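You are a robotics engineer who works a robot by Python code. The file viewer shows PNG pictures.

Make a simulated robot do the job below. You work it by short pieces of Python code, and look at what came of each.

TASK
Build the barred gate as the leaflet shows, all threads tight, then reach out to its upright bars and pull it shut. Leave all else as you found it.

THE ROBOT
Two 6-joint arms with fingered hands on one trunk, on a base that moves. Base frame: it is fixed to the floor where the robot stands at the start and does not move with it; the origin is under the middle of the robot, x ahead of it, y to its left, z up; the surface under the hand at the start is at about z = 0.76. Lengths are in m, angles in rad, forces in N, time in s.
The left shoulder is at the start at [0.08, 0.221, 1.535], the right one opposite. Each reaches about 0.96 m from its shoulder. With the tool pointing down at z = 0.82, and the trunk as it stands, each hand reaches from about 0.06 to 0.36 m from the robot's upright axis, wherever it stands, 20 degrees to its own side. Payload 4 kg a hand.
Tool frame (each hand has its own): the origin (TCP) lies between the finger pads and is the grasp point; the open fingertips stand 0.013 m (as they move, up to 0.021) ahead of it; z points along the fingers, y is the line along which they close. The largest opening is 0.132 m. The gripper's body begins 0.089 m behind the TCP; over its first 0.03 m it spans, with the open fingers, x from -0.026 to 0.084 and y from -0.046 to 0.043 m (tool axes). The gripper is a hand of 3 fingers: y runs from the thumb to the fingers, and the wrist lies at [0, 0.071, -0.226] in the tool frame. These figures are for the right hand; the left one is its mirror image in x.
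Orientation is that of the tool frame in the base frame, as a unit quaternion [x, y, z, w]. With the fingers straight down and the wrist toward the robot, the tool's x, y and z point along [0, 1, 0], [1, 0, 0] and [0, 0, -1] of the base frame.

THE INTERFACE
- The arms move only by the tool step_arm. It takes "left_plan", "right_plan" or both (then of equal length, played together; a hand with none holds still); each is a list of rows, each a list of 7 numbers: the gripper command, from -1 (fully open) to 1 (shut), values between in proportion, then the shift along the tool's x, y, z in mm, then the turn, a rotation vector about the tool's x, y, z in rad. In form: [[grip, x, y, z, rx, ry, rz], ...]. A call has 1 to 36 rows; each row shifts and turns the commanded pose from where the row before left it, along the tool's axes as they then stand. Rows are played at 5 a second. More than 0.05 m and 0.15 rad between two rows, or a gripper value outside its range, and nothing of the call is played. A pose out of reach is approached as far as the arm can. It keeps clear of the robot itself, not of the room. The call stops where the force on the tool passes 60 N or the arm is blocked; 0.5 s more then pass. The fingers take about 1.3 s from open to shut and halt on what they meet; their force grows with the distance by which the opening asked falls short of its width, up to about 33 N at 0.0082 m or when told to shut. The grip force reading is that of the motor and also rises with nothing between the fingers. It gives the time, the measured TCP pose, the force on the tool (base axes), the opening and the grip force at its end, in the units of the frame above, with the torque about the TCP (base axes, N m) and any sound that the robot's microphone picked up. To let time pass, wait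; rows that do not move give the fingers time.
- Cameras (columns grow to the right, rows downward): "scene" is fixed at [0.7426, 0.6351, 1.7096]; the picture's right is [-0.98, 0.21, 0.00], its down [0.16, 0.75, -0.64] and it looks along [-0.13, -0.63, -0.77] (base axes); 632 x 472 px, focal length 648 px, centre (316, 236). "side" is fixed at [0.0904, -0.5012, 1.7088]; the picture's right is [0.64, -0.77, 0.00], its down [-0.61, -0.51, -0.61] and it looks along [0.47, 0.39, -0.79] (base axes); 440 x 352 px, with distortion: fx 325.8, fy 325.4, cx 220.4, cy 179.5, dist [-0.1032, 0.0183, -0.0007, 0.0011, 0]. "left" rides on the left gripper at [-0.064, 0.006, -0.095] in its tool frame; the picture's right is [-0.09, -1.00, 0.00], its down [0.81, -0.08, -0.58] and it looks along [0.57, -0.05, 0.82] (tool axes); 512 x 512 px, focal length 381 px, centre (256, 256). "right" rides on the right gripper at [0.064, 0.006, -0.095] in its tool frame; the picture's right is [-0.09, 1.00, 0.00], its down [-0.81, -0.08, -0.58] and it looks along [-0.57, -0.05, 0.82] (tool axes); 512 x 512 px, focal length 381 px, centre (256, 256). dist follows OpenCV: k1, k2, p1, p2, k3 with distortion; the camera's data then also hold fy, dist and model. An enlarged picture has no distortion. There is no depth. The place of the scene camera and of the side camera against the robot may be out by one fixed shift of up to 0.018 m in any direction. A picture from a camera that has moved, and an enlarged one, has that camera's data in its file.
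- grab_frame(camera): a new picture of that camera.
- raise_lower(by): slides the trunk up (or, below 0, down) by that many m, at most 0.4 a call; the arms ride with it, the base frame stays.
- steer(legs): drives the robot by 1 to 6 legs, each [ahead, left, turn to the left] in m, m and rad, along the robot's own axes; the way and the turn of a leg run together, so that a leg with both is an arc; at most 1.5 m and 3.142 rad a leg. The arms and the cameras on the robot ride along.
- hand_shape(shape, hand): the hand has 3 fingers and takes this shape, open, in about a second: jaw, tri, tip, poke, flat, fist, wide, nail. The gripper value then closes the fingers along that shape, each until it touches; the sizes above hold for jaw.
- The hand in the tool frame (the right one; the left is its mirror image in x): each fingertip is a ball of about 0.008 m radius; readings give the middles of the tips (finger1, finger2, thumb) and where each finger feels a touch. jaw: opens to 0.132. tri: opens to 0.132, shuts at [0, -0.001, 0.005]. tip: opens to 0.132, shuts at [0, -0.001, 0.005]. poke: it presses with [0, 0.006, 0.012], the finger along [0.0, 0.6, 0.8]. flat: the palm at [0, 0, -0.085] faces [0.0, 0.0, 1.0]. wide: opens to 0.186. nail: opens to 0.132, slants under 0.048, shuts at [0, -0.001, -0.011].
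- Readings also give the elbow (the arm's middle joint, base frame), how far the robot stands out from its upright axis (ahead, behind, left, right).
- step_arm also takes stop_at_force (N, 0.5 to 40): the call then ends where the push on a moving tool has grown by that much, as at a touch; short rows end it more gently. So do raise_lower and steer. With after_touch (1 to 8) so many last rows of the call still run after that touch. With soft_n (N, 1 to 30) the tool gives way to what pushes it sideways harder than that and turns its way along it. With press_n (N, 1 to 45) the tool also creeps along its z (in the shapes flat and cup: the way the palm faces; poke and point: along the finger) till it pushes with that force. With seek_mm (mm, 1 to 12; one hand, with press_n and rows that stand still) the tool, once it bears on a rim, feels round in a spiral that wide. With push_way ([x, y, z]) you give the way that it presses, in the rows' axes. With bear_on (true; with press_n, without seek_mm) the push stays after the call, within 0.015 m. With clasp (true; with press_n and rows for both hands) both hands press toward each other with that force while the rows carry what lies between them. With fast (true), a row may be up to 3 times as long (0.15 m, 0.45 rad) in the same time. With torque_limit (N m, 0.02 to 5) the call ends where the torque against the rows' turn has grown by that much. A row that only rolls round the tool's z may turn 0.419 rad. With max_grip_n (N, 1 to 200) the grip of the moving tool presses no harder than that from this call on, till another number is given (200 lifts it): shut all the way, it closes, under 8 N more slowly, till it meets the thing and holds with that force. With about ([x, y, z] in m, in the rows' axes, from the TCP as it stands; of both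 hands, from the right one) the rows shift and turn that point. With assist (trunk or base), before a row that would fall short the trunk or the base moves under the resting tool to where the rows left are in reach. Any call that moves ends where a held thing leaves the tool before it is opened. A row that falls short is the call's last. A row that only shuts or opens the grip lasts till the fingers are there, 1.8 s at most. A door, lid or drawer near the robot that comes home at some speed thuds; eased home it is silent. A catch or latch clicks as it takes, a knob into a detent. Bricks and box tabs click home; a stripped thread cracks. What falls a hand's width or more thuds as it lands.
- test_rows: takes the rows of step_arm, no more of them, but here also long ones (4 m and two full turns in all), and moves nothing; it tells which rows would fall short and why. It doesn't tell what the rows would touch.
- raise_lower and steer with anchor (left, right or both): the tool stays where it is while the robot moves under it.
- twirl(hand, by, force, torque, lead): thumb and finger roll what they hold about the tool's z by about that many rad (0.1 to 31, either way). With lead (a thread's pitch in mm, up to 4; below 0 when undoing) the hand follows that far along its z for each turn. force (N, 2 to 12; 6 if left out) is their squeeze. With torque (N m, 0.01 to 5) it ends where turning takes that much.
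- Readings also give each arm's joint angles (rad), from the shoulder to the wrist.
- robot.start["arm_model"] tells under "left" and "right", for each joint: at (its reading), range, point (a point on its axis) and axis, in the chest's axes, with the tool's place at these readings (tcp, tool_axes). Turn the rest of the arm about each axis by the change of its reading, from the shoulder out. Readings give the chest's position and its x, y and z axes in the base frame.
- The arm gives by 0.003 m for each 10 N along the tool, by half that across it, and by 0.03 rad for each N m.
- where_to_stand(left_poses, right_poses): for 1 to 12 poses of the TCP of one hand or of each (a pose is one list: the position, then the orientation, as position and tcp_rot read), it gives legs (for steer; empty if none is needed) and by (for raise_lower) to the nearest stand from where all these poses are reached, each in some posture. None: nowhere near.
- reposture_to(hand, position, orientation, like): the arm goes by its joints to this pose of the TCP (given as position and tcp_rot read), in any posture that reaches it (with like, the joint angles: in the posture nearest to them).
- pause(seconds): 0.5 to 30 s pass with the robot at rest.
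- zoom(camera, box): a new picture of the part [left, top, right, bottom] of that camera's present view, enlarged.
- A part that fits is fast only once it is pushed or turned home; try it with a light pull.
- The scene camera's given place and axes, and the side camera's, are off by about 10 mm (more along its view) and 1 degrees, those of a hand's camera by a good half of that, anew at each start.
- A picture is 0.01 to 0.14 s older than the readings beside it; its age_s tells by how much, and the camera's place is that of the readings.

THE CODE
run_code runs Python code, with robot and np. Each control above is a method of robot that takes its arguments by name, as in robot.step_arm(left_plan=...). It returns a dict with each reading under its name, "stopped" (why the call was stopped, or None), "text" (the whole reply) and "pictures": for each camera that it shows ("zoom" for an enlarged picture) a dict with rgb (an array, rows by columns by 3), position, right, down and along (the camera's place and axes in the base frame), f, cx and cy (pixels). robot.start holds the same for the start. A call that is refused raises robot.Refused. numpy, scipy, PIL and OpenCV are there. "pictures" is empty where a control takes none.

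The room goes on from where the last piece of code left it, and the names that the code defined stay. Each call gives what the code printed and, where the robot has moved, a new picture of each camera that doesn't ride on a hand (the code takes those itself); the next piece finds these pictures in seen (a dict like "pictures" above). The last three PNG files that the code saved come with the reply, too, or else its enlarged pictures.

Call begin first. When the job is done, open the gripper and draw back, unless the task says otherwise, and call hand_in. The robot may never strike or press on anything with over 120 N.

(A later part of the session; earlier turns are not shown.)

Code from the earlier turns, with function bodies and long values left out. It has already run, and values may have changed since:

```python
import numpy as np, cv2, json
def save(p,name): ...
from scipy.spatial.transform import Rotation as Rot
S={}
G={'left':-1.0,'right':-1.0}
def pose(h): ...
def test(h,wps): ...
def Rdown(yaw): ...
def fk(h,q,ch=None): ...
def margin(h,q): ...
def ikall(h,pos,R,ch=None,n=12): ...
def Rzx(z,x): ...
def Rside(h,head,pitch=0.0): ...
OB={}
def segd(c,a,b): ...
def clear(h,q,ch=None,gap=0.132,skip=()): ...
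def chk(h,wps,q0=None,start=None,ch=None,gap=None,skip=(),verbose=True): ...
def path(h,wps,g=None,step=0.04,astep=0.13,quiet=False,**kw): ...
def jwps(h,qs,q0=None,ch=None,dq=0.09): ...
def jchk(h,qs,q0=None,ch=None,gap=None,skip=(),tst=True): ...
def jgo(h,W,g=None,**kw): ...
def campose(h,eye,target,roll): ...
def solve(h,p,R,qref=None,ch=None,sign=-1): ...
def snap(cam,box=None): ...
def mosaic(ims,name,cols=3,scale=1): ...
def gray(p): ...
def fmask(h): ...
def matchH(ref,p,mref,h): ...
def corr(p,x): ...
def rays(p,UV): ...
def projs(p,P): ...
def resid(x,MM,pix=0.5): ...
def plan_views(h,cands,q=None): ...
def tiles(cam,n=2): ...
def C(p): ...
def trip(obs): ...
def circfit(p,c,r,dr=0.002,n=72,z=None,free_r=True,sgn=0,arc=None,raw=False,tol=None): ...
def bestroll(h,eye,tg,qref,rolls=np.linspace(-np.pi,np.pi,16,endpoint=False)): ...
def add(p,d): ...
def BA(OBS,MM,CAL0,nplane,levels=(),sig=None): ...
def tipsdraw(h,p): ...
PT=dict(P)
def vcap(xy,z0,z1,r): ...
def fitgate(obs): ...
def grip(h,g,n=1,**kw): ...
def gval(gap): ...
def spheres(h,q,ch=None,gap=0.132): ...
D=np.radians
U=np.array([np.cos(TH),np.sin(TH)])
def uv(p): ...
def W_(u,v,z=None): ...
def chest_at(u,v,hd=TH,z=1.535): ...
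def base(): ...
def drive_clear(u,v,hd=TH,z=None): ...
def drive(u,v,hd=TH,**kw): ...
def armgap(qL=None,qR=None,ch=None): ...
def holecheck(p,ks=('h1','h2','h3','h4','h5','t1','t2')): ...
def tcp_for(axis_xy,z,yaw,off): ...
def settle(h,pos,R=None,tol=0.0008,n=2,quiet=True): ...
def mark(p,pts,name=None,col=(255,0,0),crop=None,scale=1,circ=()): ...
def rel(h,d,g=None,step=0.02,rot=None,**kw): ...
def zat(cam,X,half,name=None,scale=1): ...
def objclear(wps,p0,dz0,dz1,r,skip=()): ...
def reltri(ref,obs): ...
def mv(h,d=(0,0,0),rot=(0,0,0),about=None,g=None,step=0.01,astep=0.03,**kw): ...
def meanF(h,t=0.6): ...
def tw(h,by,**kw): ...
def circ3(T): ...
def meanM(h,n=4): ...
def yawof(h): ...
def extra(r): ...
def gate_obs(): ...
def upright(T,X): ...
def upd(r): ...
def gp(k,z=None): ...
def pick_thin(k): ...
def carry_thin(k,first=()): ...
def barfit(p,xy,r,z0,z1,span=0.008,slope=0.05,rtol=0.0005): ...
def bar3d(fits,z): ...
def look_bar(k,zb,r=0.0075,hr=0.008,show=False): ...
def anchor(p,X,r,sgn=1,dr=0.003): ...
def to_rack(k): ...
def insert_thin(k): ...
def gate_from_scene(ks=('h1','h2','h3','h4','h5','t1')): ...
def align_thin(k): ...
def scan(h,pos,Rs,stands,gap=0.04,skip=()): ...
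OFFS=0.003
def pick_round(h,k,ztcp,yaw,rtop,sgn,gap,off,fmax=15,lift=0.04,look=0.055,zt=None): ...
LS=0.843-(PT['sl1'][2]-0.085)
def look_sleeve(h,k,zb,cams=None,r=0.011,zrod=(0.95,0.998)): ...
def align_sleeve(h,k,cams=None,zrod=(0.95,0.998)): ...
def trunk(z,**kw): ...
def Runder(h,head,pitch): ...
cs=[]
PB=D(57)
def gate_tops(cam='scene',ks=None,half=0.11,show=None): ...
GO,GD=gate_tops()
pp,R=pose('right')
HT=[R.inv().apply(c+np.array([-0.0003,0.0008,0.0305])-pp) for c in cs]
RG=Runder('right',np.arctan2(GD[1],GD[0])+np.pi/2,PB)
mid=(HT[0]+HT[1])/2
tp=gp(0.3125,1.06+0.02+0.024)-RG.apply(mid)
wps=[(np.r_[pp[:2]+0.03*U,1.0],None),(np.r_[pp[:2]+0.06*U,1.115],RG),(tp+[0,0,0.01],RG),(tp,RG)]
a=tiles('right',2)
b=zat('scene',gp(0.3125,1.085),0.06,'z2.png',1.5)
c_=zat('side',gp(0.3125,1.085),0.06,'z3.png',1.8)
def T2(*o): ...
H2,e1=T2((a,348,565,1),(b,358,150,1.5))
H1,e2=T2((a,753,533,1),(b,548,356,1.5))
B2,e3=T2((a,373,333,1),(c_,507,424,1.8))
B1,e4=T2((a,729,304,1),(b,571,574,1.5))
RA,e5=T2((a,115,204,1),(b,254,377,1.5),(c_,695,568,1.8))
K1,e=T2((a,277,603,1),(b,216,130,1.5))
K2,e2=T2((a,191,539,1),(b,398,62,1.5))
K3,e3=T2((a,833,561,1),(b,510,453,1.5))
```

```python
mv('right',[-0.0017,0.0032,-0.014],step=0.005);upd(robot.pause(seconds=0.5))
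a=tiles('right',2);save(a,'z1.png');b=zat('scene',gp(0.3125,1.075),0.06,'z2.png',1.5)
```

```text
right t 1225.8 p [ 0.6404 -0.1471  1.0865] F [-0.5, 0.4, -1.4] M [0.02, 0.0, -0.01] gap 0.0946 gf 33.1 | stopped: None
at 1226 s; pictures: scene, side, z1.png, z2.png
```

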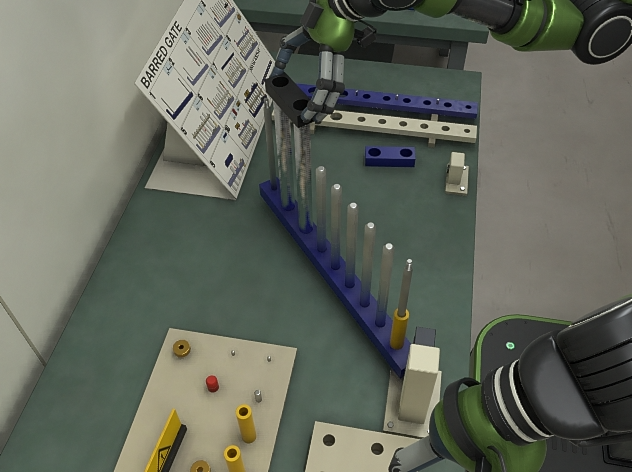

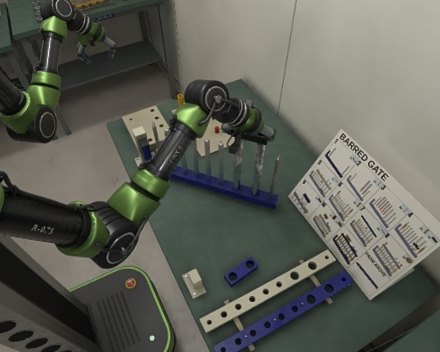

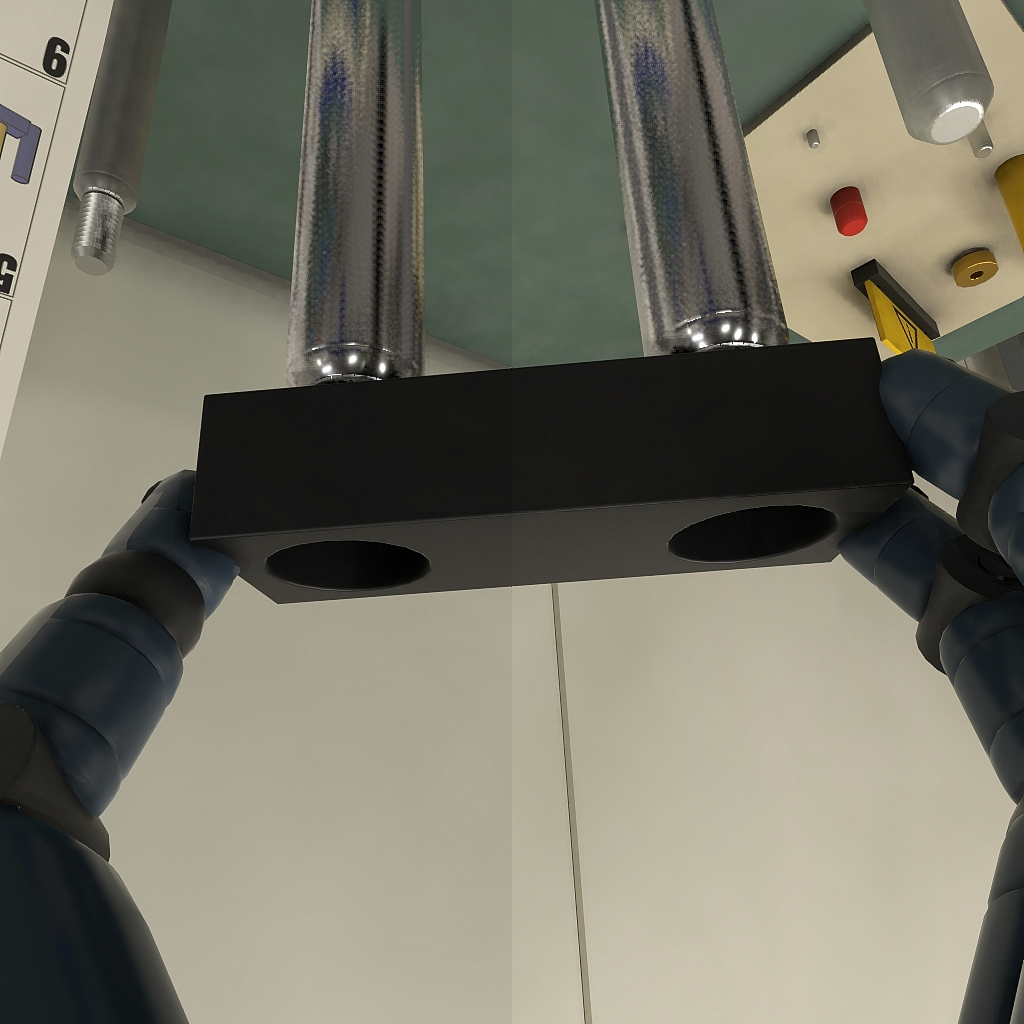

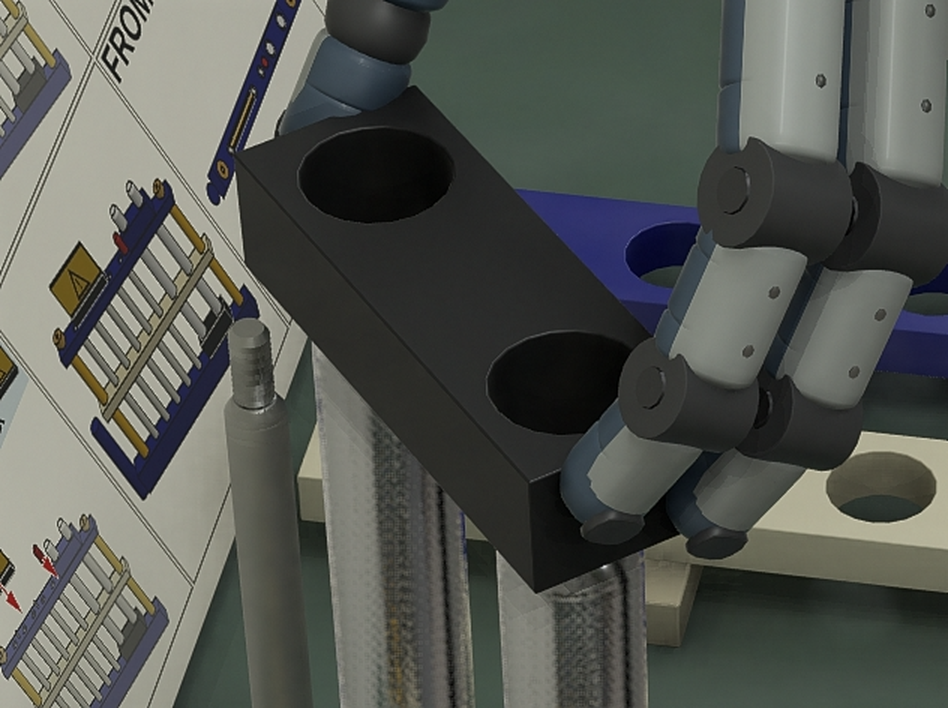

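```python
H2,e1=T2((a,348,565,1),(b,376,175,1.5));H1,e2=T2((a,753,533,1),(b,567,383,1.5));RA,e5=T2((a,94,261,1),(b,250,329,1.5))
o1=(H1-gp('t1',1.06));o2=(H2-gp('t2',1.06));oa=RA-gp('rodA',1.022);print(o1*1000,o2*1000,oa*1000,e1,e2,e5)
o=(o1+o2)/2-oa;print('offset',o*1000)
if np.linalg.norm(o[:2])>0.001: mv('right',[-o[0],-o[1],0])
r=mv('right',[0,0,-0.035],step=0.002,stop_at_force=5);print(meanF('right'),S['right_moment'])
zat('scene',gp(0.3125,1.05),0.07,'z2.png',1.3);
```

```text
[-0.363  -0.6519 29.9311] [-0.2435 -1.3172 30.3166] [ 0.3921 -0.8178 -0.683 ] [0.0, 0.0] [0.4, 0.4] [0.3, 0.3]
offset [-0.6953 -0.1668 30.8068]
right t 1230.5 p [ 0.6422 -0.1466  1.0505] F [-1.1, 0.8, -0.7] M [0.01, 0.02, 0.02] gap 0.0943 gf 33.0 | stopped: None
[-0.91  0.62 -0.1 ] [0.03, 0.02, 0.01]
at 1231 s; pictures: scene, side, z2.png
```

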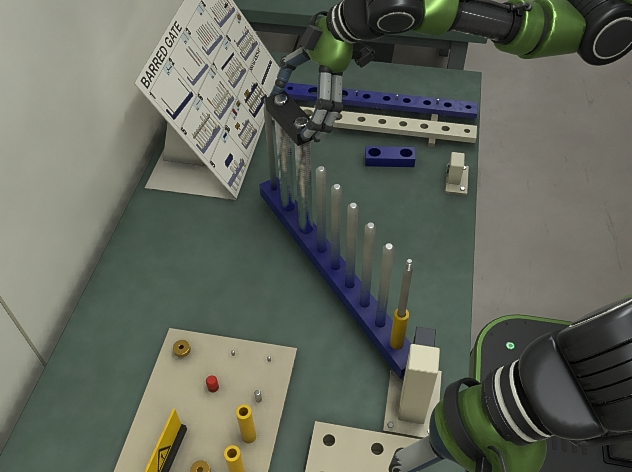

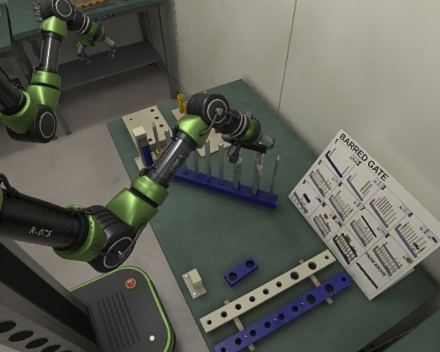

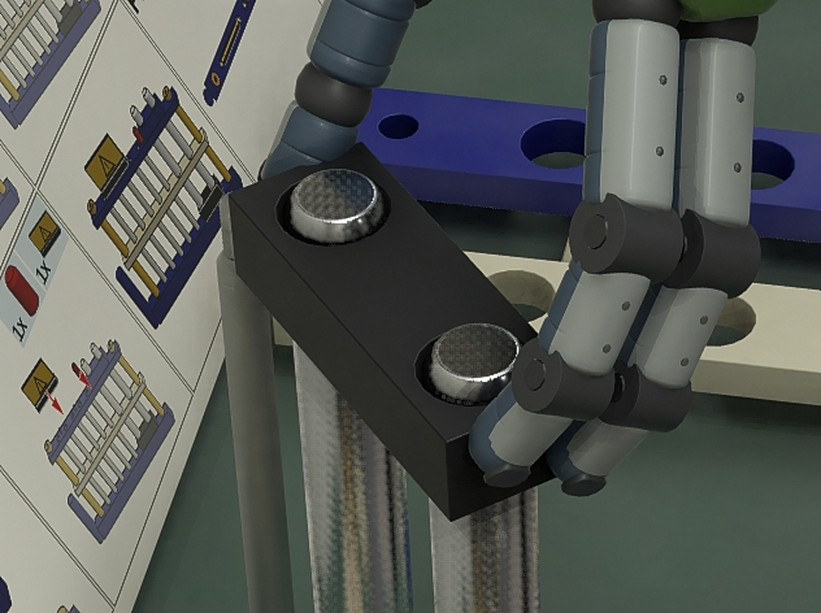

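```python
r=mv('right',[0,0,-0.10],step=0.004,stop_at_force=5);print(meanF('right'),S['right_moment'],S['right_touch'])
zat('scene',gp(0.3,0.98),0.09,'z2.png',1.3);save(tiles('right',2),'z1.png')
```

```text
right t 1236.5 p [ 0.6416 -0.1463  0.9508] F [0.7, -0.4, 0.2] M [0.0, -0.02, 0.0] gap 0.0943 gf 33.2 | stopped: None
[ 0.25 -0.12 -0.78] [0.01, -0.02, -0.02] [[0.0125, 0.0519, 0.0054], [-0.0127, 0.0523, 0.0056], [-0.0003, -0.0501, 0.0042]]
at 1237 s; pictures: scene, side, z2.png, z1.png
```

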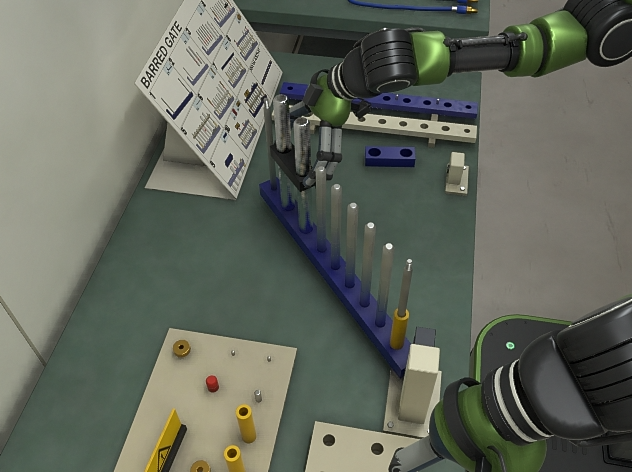

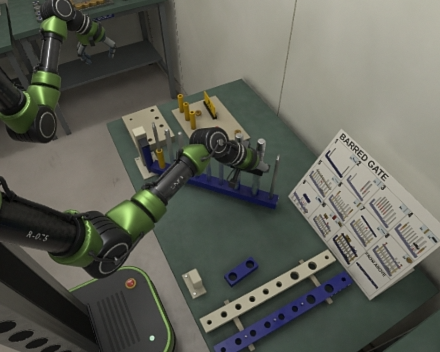

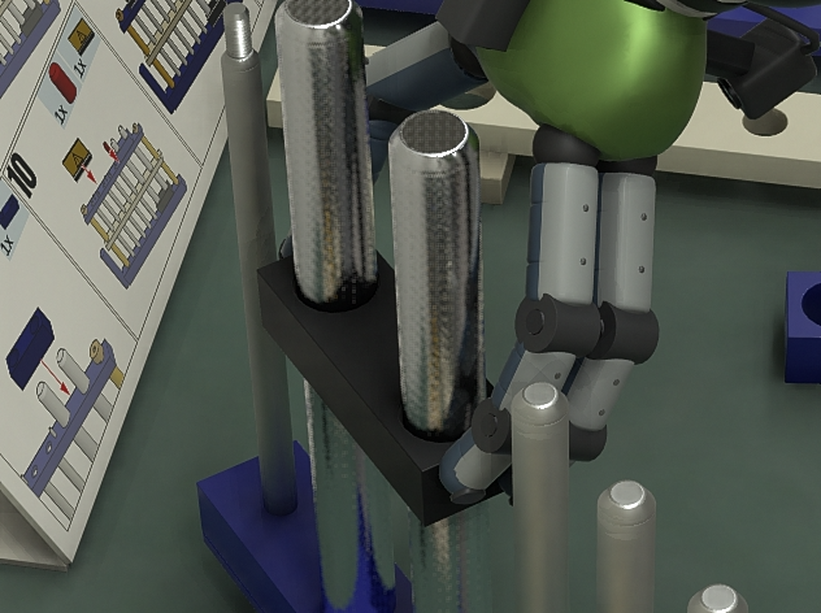

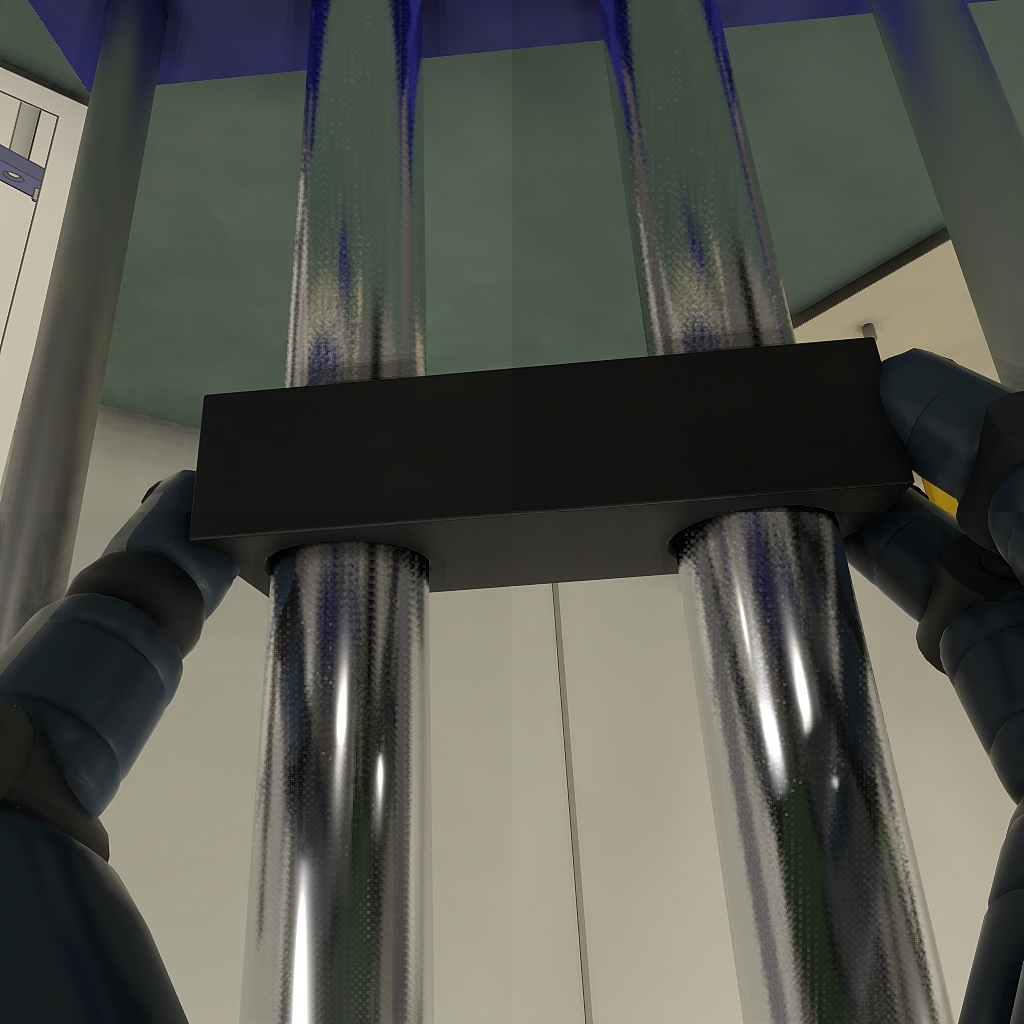

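```python
r=mv('right',[0,0,0.838-pose('right')[0][2]],step=0.004,stop_at_force=5)
r=mv('right',[0,0,-0.013],step=0.001,stop_at_force=4);print(meanF('right'))
grip('right',gval(0.106),n=2);print(S['right_touch'])
fw=np.r_[-GD[1],GD[0],0]
r=mv('right',-fw*0.05+[0,0,0.012],step=0.004,stop_at_force=3)
if not r['stopped']: mv('right',-fw*0.05+[0,0,0.03],step=0.015)
upd(robot.pause(seconds=0.5));zat('right',gp(0.3125,0.83),0.08,'z1.png',1.5);
```

```text
right t 1243.4 p [ 0.6438 -0.1464  0.8371] F [-1.1, -0.5, -0.7] M [-0.05, -0.03, 0.03] gap 0.0943 gf 32.5 | stopped: None
right t 1246.3 p [ 0.6428 -0.1444  0.8303] F [-0.2, 0.6, 0.0] M [0.05, -0.01, 0.0] gap 0.0943 gf 32.9 | stopped: stopped in row 12 (right hand): the force on the tool changed by as much as was asked; the commanded pose now lies on the row's line, as far along as the tool got
[ 0.15 -0.24  0.49]
right t 1248.1 p [ 0.6426 -0.1444  0.8303] F [0.1, -0.5, -1.0] M [0.01, -0.01, 0.04] gap 0.1054 gf 0.0 | stopped: None
None
right t 1251.3 p [ 0.5956 -0.1616  0.8412] F [-0.2, 0.1, -0.1] M [0.0, 0.02, 0.01] gap 0.1051 gf 0.0 | stopped: None
right t 1252.6 p [ 0.5476 -0.18    0.8721] F [0.6, 0.3, -0.1] M [0.02, -0.01, -0.03] gap 0.1051 gf 0.0 | stopped: None
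at 1253 s; pictures: scene, side, z1.png
```

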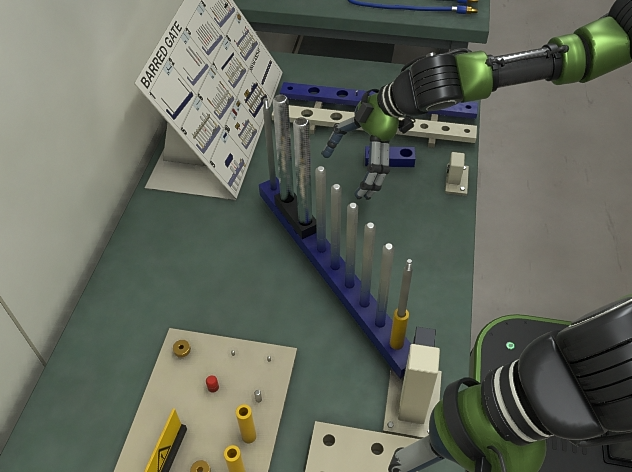

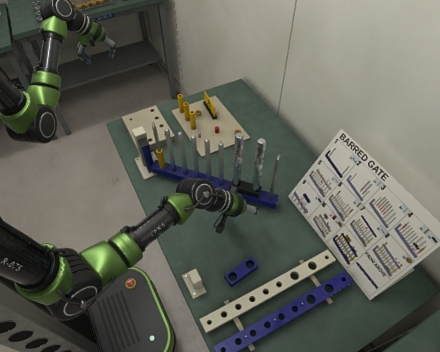

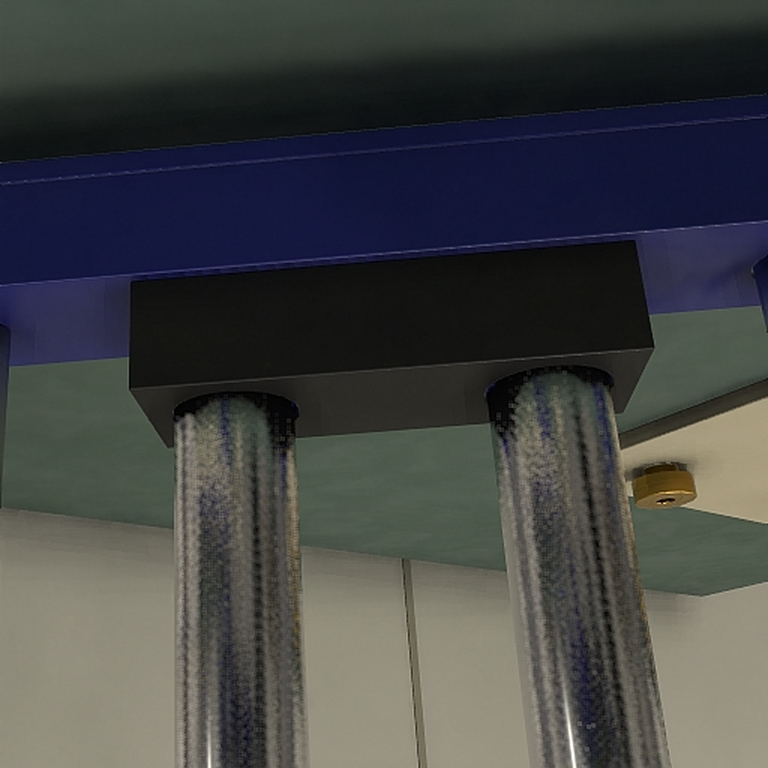

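```python
OB['gblk']=(gp('t1',.822),gp('t2',.822),0.02)
qRw=solve('right',W_(0.47,-0.2,1.05),Rdown(D(-165)),qref=np.array([0.2,0,2.0,0.5,-1.5,2.5]));print(qRw)
qa=solve('right',pose('right')[0]+[-0.06,-0.06,0.15],pose('right')[1]);qb=qa.copy();qb[:3]=[0.25,-0.1,2.15];qb[4]=-1.3
WR,Q=jchk('right',[qa,qb,qRw],gap=0.105)
YS2=D(145)
tp=tcp_for(PT['sl2'],0.843,YS2,OFFS)
wl=[(tp+[-0.03,0,0.22],Rdown(YS2)),(tp+[0,0,0.055],None),(tp,None)]
chk('left',wl,gap=0.04,skip=('sl2',));
```

```text
[ 0.3525  0.0175  2.1102  0.5739 -1.6808  2.3425]
rows 60 clear (0.082, 'f-gt1', 0) min|q5| 0.88 end [ 0.3595 -0.3628  1.0501]
every row is in reach
  err 0.0000 margin 0.41 jump 0.05 minq5 1.43 clear (0.135, 'elbow-rodB') q [ 0.4   0.42  1.59  0.39 -1.43  2.58]
  err 0.0000 margin 0.44 jump 0.09 minq5 0.96 clear (0.044, 'f-sl3') q [ 0.4   0.47  1.03  0.48 -0.96  2.35]
  err 0.0000 margin 0.69 jump 0.11 minq5 0.78 clear (0.026, 'f-sl3') q [ 0.4   0.54  0.75  0.56 -0.78  2.21]
at 1253 s; pictures: scene, side
```

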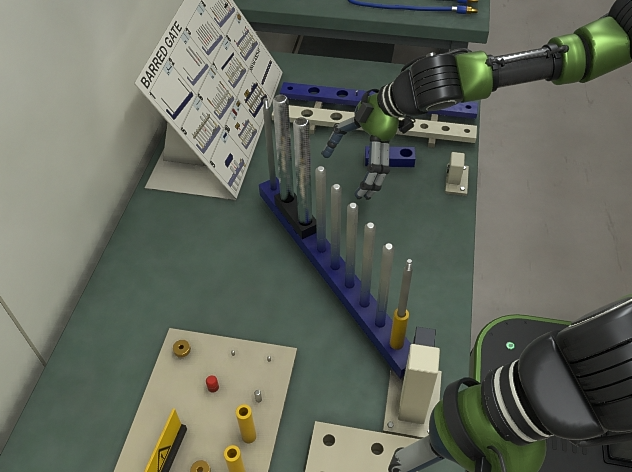

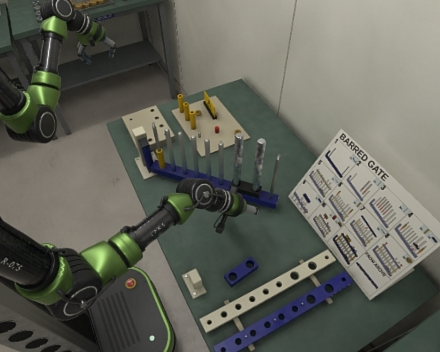

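```python
jgo('right',WR)
upd(robot.hand_shape(shape='tip',hand='left'));G['left']=-1
upd(robot.hand_shape(shape='tip',hand='right'));G['right']=-1
path('left',wl[:1],g=gval(0.038),step=0.03,astep=0.1)
pick_round('left','sl2',0.843,YS2,0.0064,1,0.038,OFFS)
p0=pose('left')[0];PS=W_(0.43,0.13)
wps=[(np.r_[p0[:2],1.0],None),(W_(0.56,0.46,1.13),Rdown(D(135))),(W_(0.43,0.25,1.13),Rdown(D(110))),(W_(0.42,0.15,0.98),Rdown(D(90))),(np.r_[PS,0.86],Rdown(D(85)))]
o=chk('left',wps);print(objclear(wps,p0,0,LS,0.011),[armgap(qL=x[4]) for x in o]);print(test('left',wps)['text'].split('\n')[0])
```

```text
right t 1266.3 p [ 0.3585 -0.3621  1.0514] F [-0.1, -0.2, 0.0] M [-0.01, 0.0, -0.03] gap 0.1051 gf 0.0 | stopped: None
   err mm [-1.0392  0.6823  1.2975] ang 0.0057
left t 1270.9 p [0.7634 0.231  1.0623] F [0.0, -0.4, -1.0] M [0.02, 0.0, 0.01] gap 0.038 gf 0.1 | stopped: None
   err mm [-0.9591 -2.7875 -0.7   ] ang 0.0029
settled err [-1.  -0.5 -0.5] [-0.001   0.0062  0.0005]
sl2 seen [ 0.5 -1.6  0. ] 13.1 0.96
settled err [-0.2 -0.6 -2.4] [ 0.0037 -0.0071 -0.0013]
left t 1282.4 p [0.7945 0.2316 0.841 ] F [-0.6, 0.1, 0.0] M [0.03, 0.06, 0.0] gap 0.0141 gf 14.6 | stopped: None
[[-0.0069, 0.008, 0.0054], [0.0082, 0.0083, 0.0049], [-0.0015, -0.0092, 0.0026]] (array([0.0008, 0.001 ]), np.float64(0.010422764692624487))
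[-0.2  -0.16  0.01]
  err 0.0000 margin 0.50 jump 0.07 minq5 0.98 clear (0.048, 'f-sl3') q [ 0.39  0.45  1.36  0.41 -1.24  2.5 ]
  err 0.0000 margin 0.28 jump 0.08 minq5 1.30 clear (0.12, 'elbow-rodB') q [ 0.38  0.35  1.93  0.48 -1.72  2.57]
  err 0.0000 margin 0.17 jump 0.05 minq5 1.74 clear (0.092, 'f-rodB') q [-0.06  0.02  2.38  0.49 -1.84  2.63]
  err 0.0000 margin 0.21 jump 0.04 minq5 1.44 clear (0.088, 'cam-gh3') q [-0.32 -0.11  2.03  0.52 -1.44  2.34]
  err 0.0000 margin 0.58 jump 0.06 minq5 1.17 clear (0.06, 'cam-gh4') q [-0.36 -0.07  1.64  0.59 -1.17  2.1 ]
(0.033, 'rodB') [0.292, 0.292, 0.292, 0.253, 0.253]
every row is in reach
at 1285 s; pictures: scene, side, 999_zoom.png
```

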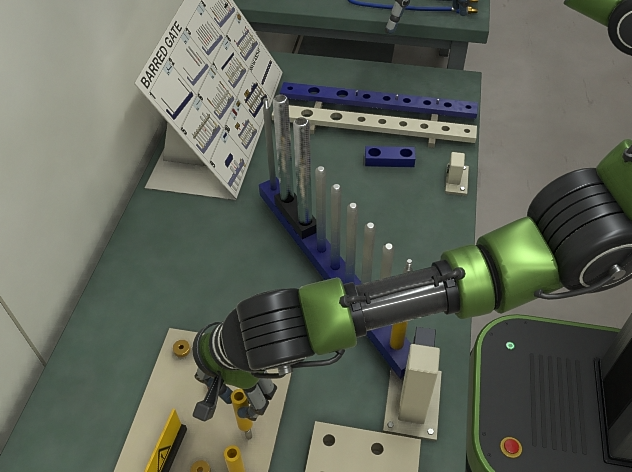

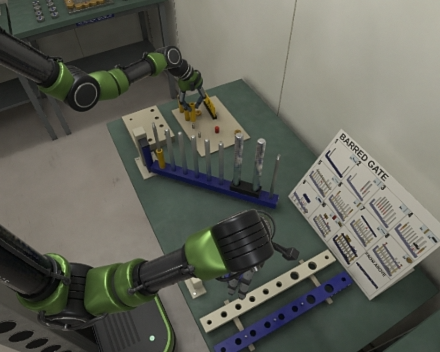

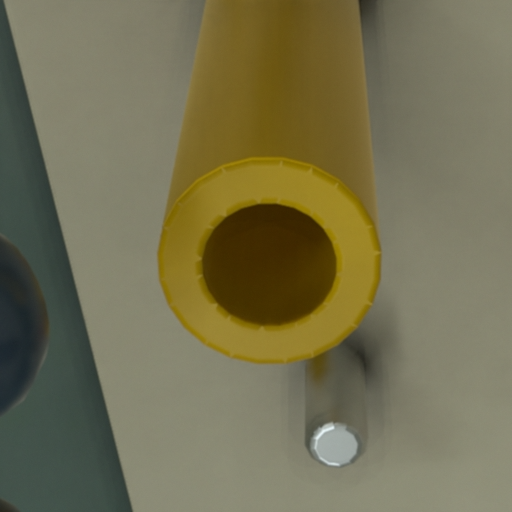

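```python
path('left',wps,step=0.02,astep=0.08)
r=mv('left',[0,0,-0.035],step=0.002,stop_at_force=3);print(meanF('left'))
grip('left',gval(0.024),n=2,quiet=True);grip('left',gval(0.038),n=1)
mv('left',[0,0,0.055],step=0.008);upd(robot.pause(seconds=0.5))
X=np.r_[PS+0.003*np.array([np.cos(D(85)),np.sin(D(85))]),0.845]
z=zat('left',X,0.025,'z1.png');c,rr,q=circfit(z,X,0.0064,dr=0.005,sgn=1);print((c-X)*1000,rr,q);PT['s']=c
back=[(W_(0.42,0.15,0.98),Rdown(D(90))),(W_(0.43,0.25,1.11),Rdown(D(110))),(W_(0.40,0.62,1.11),Rdown(D(145)))]
o=chk('left',back);path('left',back,step=0.03,astep=0.1)
z=zat('scene',c,0.04);c2,rr,q=circfit(z,c,0.0064,dr=0.004,sgn=1);print((c2-c)*1000,rr,q)
YR=D(-130);tp=tcp_for(c,0.836,YR,OFFS)
wr=[(tp+[0,0,0.15],Rdown(YR)),(tp+[0,0,0.055],None),(tp,None)]
chk('right',wr,gap=0.04);print(test('right',wr)['text'].split('\n')[0])
```

```text
left t 1295.7 p [ 0.4487 -0.0435  0.8596] F [-0.2, 0.1, -0.6] M [-0.02, 0.01, 0.01] gap 0.0148 gf 15.1 | stopped: None
   err mm [ 1.4563 -1.3916 -0.4   ] ang 0.0065
left t 1299.6 p [ 0.4487 -0.0418  0.8326] F [0.2, -0.5, -0.8] M [-0.01, 0.01, 0.0] gap 0.014 gf 15.0 | stopped: stopped in row 17 (left hand): the force on the tool changed by as much as was asked; the commanded pose now lies on the row's line, as far along as the tool got
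[-0.05  0.3   0.02]
left t 1302.3 p [ 0.4486 -0.0418  0.8326] F [0.0, 0.0, 0.3] M [0.0, -0.01, 0.0] gap 0.0364 gf 0.0 | stopped: None
left t 1304.2 p [ 0.4473 -0.0411  0.8883] F [-0.1, -0.1, -0.2] M [0.01, 0.04, -0.03] gap 0.0367 gf 0.0 | stopped: None
[ 2.3367 -2.3126  0.    ] 0.006508736663132781 0.875
  err 0.0000 margin 0.54 jump 0.06 minq5 1.28 clear (0.061, 'cam-gh4') q [-0.32 -0.11  2.03  0.52 -1.44  2.33]
  err 0.0000 margin 0.22 jump 0.04 minq5 1.47 clear (0.087, 'f-gh1') q [-0.06 -0.02  2.35  0.48 -1.77  2.6 ]
  err 0.0000 margin 0.13 jump 0.06 minq5 1.78 clear (0.07, 'th-rodB') q [ 0.89  0.22  2.05  0.65 -1.85  2.34]
left t 1310.6 p [0.6065 0.4248 1.1068] F [0.6, 0.3, -0.3] M [0.0, 0.01, -0.03] gap 0.0367 gf 0.1 | stopped: None
   err mm [ 1.8905  1.8966 -3.2   ] ang 0.0099
[0.8991 1.0013 0.    ] 0.006457099661400619 1.0
  err 0.0000 margin 0.35 jump 0.05 minq5 1.39 clear (0.088, 'th-gh3') q [-0.52  0.03  1.9   0.46 -1.39  2.45]
  err 0.0000 margin 0.58 jump 0.06 minq5 1.15 clear (0.084, 'th-gh3') q [-0.52  0.    1.65  0.5  -1.15  2.31]
  err 0.0000 margin 0.72 jump 0.06 minq5 1.01 clear (0.063, 'f-table') q [-0.52  0.02  1.47  0.54 -1.01  2.22]
every row is in reach
at 1311 s; pictures: scene, side, z1.png
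```

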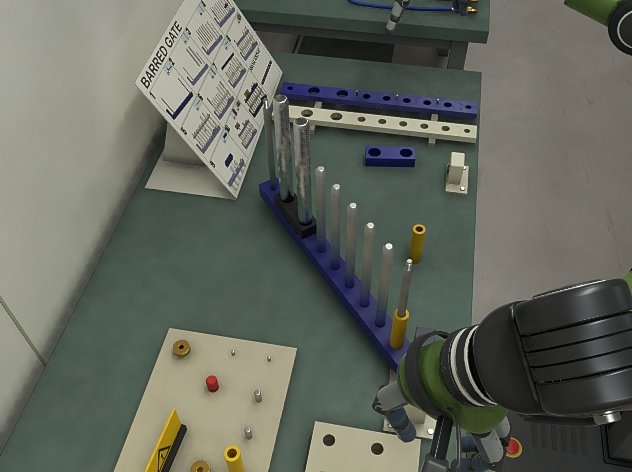

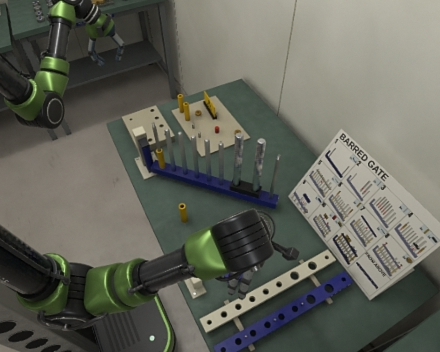

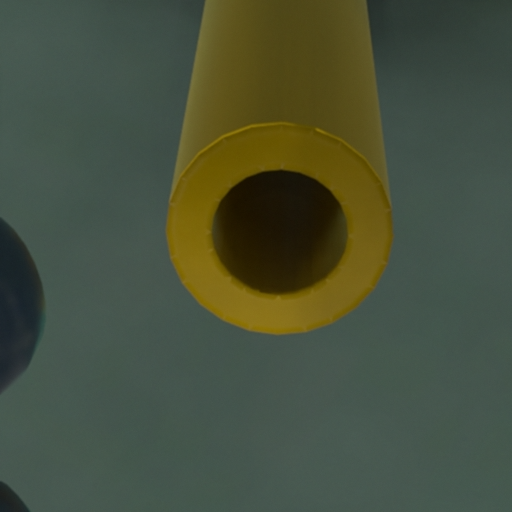

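```python
GO,GD=gate_tops();gate_obs()
PT['s']=(c+c2)/2
path('right',wr[:1],g=gval(0.04),step=0.03,astep=0.1)
pick_round('right','s',0.836,YR,0.0064,1,0.04,OFFS,fmax=12)
p0=pose('right')[0];LS=0.076;YA=D(-160)
wps=[(np.r_[p0[:2],1.0],None),(W_(0.58,-0.02,1.12),Rdown(D(-150))),(tcp_for(gp('rodA'),1.12,YA,OFFS),Rdown(YA))]
o=chk('right',wps);print(objclear(wps,p0,0,LS,0.011));chk('right',[(tcp_for(gp('rodA'),0.945,YA,OFFS),None)],q0=o[-1][4],start=wps[-1],skip=('rodA',))
path('right',wps,step=0.02,astep=0.08);upd(robot.pause(seconds=0.6))
o,s_=look_sleeve('right','rodA',pose('right')[0][2]-LS)
```

```text
gate [0.5432 0.1514] -70.34956578742353 n 5 res [-0.1  0.3 -0.   0.1  0.  -0.   0.  -0.1  0.1 -0.3]
right t 1313.6 p [ 0.4539 -0.0411  0.9867] F [0.0, -0.4, -0.3] M [-0.02, -0.03, 0.03] gap 0.0402 gf 0.0 | stopped: None
   err mm [ 2.1298 -1.9657  0.7   ] ang 0.005
settled err [ 0.5 -0.2  1. ] [0.0021 0.0056 0.0021]
s seen [-1.6  0.8  0. ] 13.2 0.94
settled err [ 0.9 -0.3  0.2] [-0.0087  0.0053  0.0021]
right t 1322.4 p [ 0.452  -0.0384  0.836 ] F [-1.0, -1.2, -0.1] M [-0.02, 0.02, -0.02] gap 0.0142 gf 8.6 | stopped: None
[[0.0081, 0.0118, 0.0045], [-0.007, 0.0117, 0.005], [-0.0012, -0.0069, 0.0036]] (array([0.0006, 0.0039]), np.float64(0.010916077965296957))
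[-0.35 -0.21 -0.62]
  err 0.0000 margin 0.54 jump 0.05 minq5 1.16 clear (0.088, 'th-gh3') q [-0.52  0.04  1.93  0.45 -1.44  2.47]
  err 0.0000 margin 0.31 jump 0.04 minq5 1.47 clear (0.094, 'th-gt1') q [-0.1   0.36  1.88  0.49 -1.7   2.53]
  err 0.0000 margin 0.34 jump 0.09 minq5 1.38 clear (0.054, 'f-gt2') q [-0.2   0.7   1.3   0.34 -1.38  2.66]
(0.007, 'rodA')
  err 0.0000 margin 0.36 jump 0.07 minq5 0.94 clear (-0.002, 'hand-gt2') q [-0.2   0.65  0.88  0.41 -0.94  2.47]
right t 1331.4 p [ 0.6786 -0.2254  1.1209] F [0.3, -0.4, -0.3] M [0.03, 0.0, 0.0] gap 0.0135 gf 11.9 | stopped: None
   err mm [-1.9624 -1.0746  0.9   ] ang 0.0063
   right off 1.50 slope 0.004 d 23.0 snr 11.7 | rod 0.70 d 12.4 snr 5.3
   scene off -0.50 slope -0.022 d 21.8 snr 6.9 | rod 1.20 d 12.0 snr 3.6
   side off -0.90 slope 0.014 d 22.2 snr 9.1 | rod -1.20 d 12.0 snr 10.0
  bottom offset [-0.8272 -1.5302] slope [-0.0144  0.0117] res [-0.2, -0.23, -0.1]
at 1332 s; pictures: scene, side, 1041_zoom.png, 1043_zoom.png, 1045_zoom.png
```

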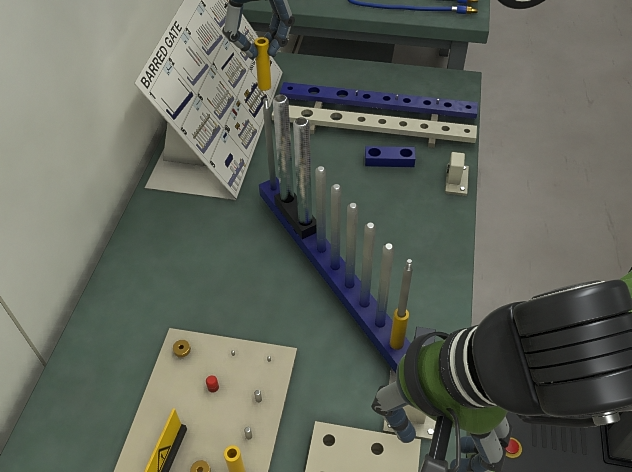

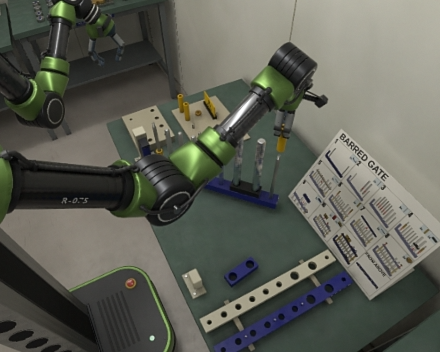

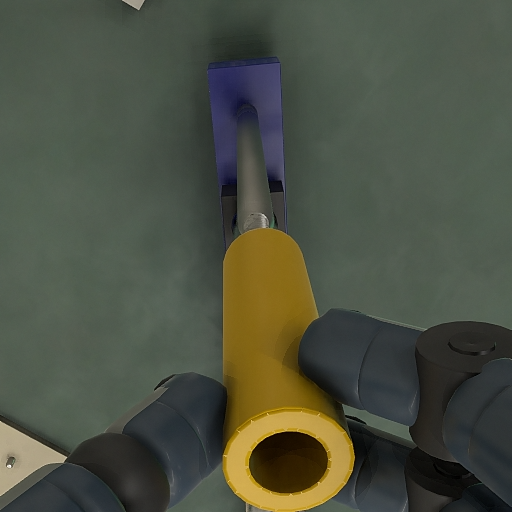

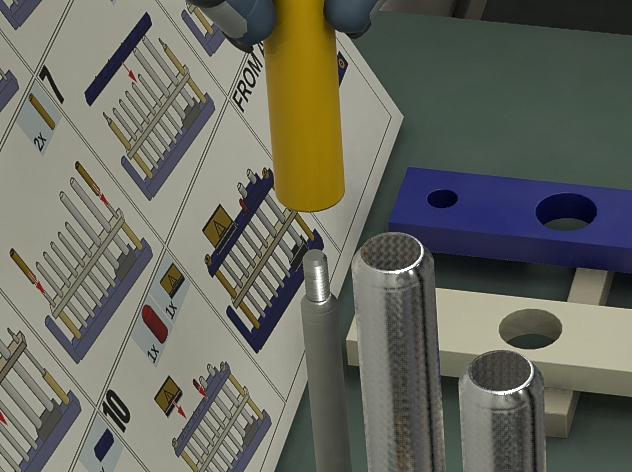

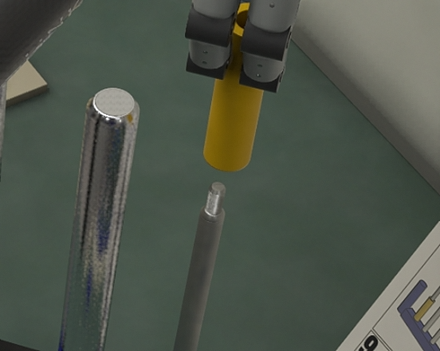

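```python
assert align_sleeve('right','rodA')
r=mv('right',[0,0,-0.04],step=0.003,stop_at_force=4);print(meanF('right'))
if not r['stopped']:
    r=mv('right',[0,0,0.975-pose('right')[0][2]],step=0.005,stop_at_force=4);print(meanF('right'))
zat('scene',gp('rodA',1.04),0.1,'z1.png',1.2);zat('side',gp('rodA',1.04),0.12,'z2.png',1.8);
```

```text
right off 1.50 slope 0.004 d 23.0 snr 11.8 | rod 0.70 d 12.4 snr 5.4
   scene off -0.50 slope -0.022 d 21.8 snr 6.8 | rod 1.20 d 12.0 snr 3.6
   side off -1.00 slope 0.018 d 22.2 snr 9.4 | rod -1.20 d 12.0 snr 10.2
  bottom offset [-0.8126 -1.6317] slope [-0.015   0.0155] res [-0.18, -0.2, -0.09]
   right off -0.60 slope 0.010 d 22.2 snr 11.7 | rod 1.10 d 12.2 snr 4.1
   scene off 0.30 slope -0.006 d 21.8 snr 6.3 | rod 1.20 d 12.0 snr 3.6
   side off 0.40 slope -0.004 d 22.2 snr 10.7 | rod -1.20 d 12.0 snr 10.5
  bottom offset [0.3922 0.6489] slope [-0.0072 -0.0081] res [0.02, 0.02, 0.01]
right t 1336.9 p [ 0.6798 -0.2239  1.0658] F [0.8, -0.6, -0.8] M [-0.03, 0.0, 0.0] gap 0.0135 gf 12.4 | stopped: None
[ 0.1   0.12 -0.56]
right t 1341.7 p [ 0.6818 -0.2244  0.9761] F [1.7, -0.3, -1.0] M [0.0, 0.0, 0.01] gap 0.0135 gf 12.3 | stopped: None
[ 0.16 -0.13 -0.33]
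at 1342 s; pictures: scene, side, z1.png, z2.png
```

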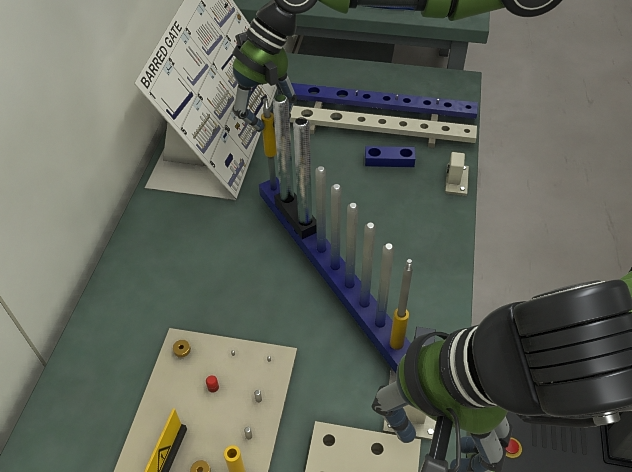

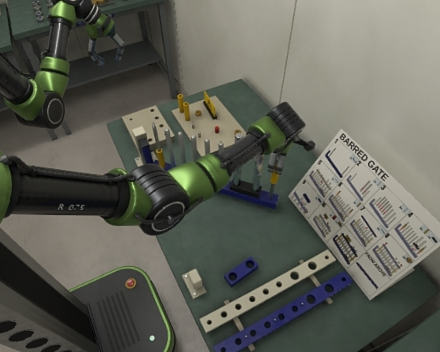

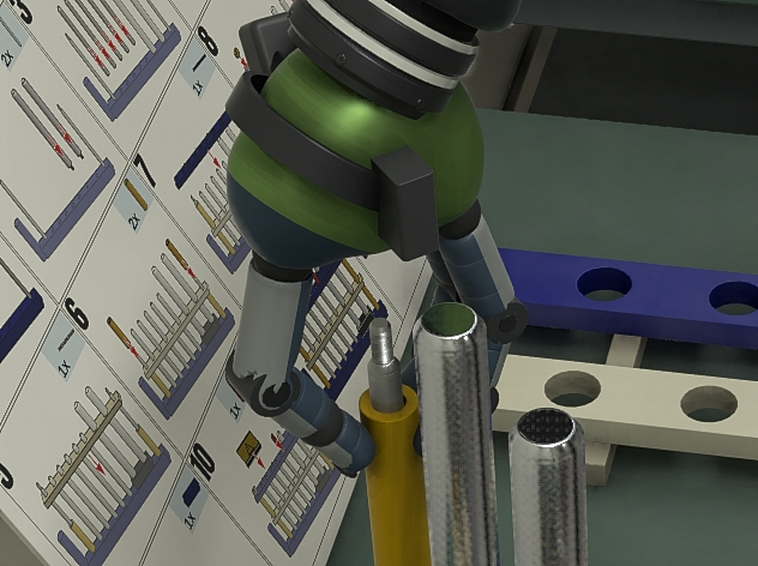

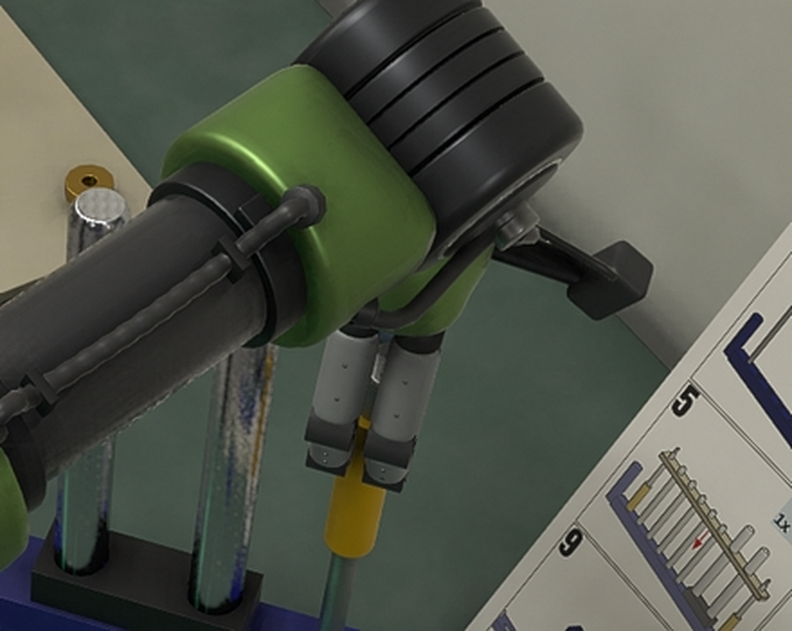

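```python
r=mv('right',[0,0,-0.02],step=0.002,stop_at_force=2.5)
if r['stopped']: mv('right',[0,0,0.002])
grip('right',gval(0.03),n=3)
r=mv('right',[0,0,0.14],step=0.012,stop_at_force=6)
OB['slA']=vcap(gp('rodA'),.8,.895,.011)
zat('scene',gp('rodA',0.87),0.08,'z1.png',1.2);
```

```text
right t 1344.9 p [ 0.6816 -0.2245  0.9554] F [-0.5, -0.2, -0.3] M [0.0, 0.0, -0.03] gap 0.0121 gf 11.8 | stopped: None
right t 1346.5 p [ 0.6817 -0.2246  0.9556] F [0.9, -1.1, -0.2] M [0.0, -0.01, -0.01] gap 0.0291 gf 0.0 | stopped: None
right t 1352.7 p [ 0.6793 -0.2238  1.0957] F [0.3, 0.1, 1.1] M [-0.01, -0.01, 0.01] gap 0.0291 gf 0.1 | stopped: None
at 1353 s; pictures: scene, side, z1.png
```

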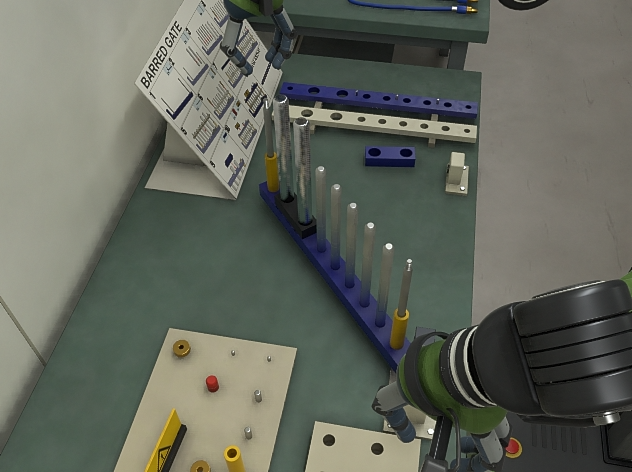

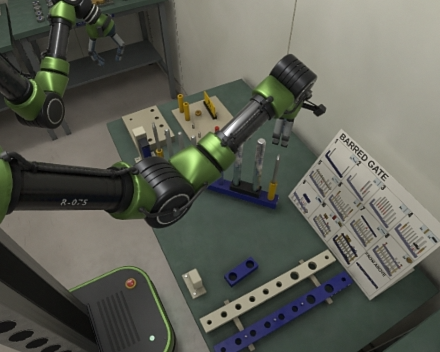

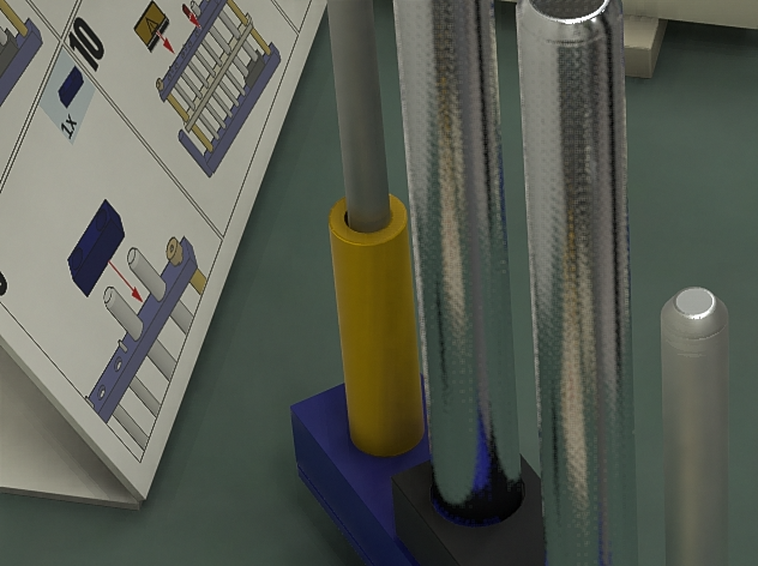

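```python
upd(robot.hand_shape(shape='jaw',hand='right'));G['right']=-1
grip('right',gval(0.058))
def railfit(pref):
    ks=['rodB','h1','h2','h3','h4','h5','t1','t2','rodA']
    return fitgate({k:PT[pref+str(i)] for i,k in enumerate(ks)})
CO,CD,e=railfit('c');UO,UD,e2=railfit('u');print(CO,CD,UO,UD)
OB['crail']=(np.r_[CO,0.775],np.r_[CO+CD*0.4,0.775],0.018);OB['urail']=(np.r_[UO,0.777],np.r_[UO+UD*0.4,0.777],0.02)
def Rrail(dirv,lean):
    """right hand over a rail with direction dirv (hinge end -> far end); body leans toward the hinge end"""
    yaw=np.arctan2(dirv[1],dirv[0])-np.pi/2
    return Rdown(yaw)*Rot.from_rotvec([0,lean,0])
LEAN=D(12);SG=0.192
Rc=Rrail(CD,LEAN);print(Rc.as_matrix().T)
tpc=np.r_[CO+CD*SG,0.781]-Rc.apply([0,0,0.005])
wr=[(W_(0.62,-0.05,1.10),Rrail(GD,LEAN)),(tpc+[0,0,0.18],Rc),(tpc+[0,0,0.07],Rc),(tpc,Rc)]
chk('right',wr,skip=('crail','table'));print(test('right',wr)['text'].split('\n')[0])
Rg=Rrail(GD,LEAN)
for z in (1.09,1.0,0.93):
    q=solve('right',gp(SG,z),Rg);print(z,np.round(q,2),clear('right',q,gap=0.039))
z=zat('scene',PT['c0'],0.03,'z1.png',1.3)
```

```text
right t 1355.5 p [ 0.6792 -0.2237  1.0954] F [-0.8, -0.2, 0.9] M [-0.01, 0.02, -0.01] gap 0.0575 gf 0.1 | stopped: None
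[ 0.2501 -0.3288] [ 0.9263 -0.3767] [ 0.2198 -0.4031] [ 0.9263 -0.3767]
[[ 0.9061 -0.3685  0.2079]
 [-0.3767 -0.9263  0.    ]
 [ 0.1926 -0.0783 -0.9781]]
  err 0.0000 margin 0.37 jump 0.09 minq5 1.37 clear (0.047, 'th-gt2') q [-0.13  0.32  1.85  0.23 -1.48  2.53]
  err 0.0000 margin 0.18 jump 0.10 minq5 1.49 clear (0.104, 'th-gt2') q [ 0.37  0.19  1.63  0.75 -1.83  1.33]
  err 0.0000 margin 0.21 jump 0.07 minq5 1.59 clear (0.055, 'f-urail') q [ 0.37  0.19  1.3   0.72 -1.59  1.11]
  err 0.0000 margin 0.46 jump 0.09 minq5 1.41 clear (0.006, 'f-urail') q [ 0.37  0.27  0.99  0.73 -1.41  0.95]
every row is in reach
1.09 [-0.65  0.45  1.62 -0.11 -1.36  2.97] (0.065, 'f-gt1')
1.0 [-0.65  0.38  1.46 -0.12 -1.12  3.  ] (0.011, 'f-gh4')
Traceback (most recent call last):
  File "code105", line 20, in <module>
    q=solve('right',gp(SG,z),Rg);print(z,np.round(q,2),clear('right',q,gap=0.039))
                                         ~~~~~~~~^^^^^
TypeError: unsupported operand type(s) for *: 'NoneType' and 'float'
at 1356 s; pictures: scene, side
```

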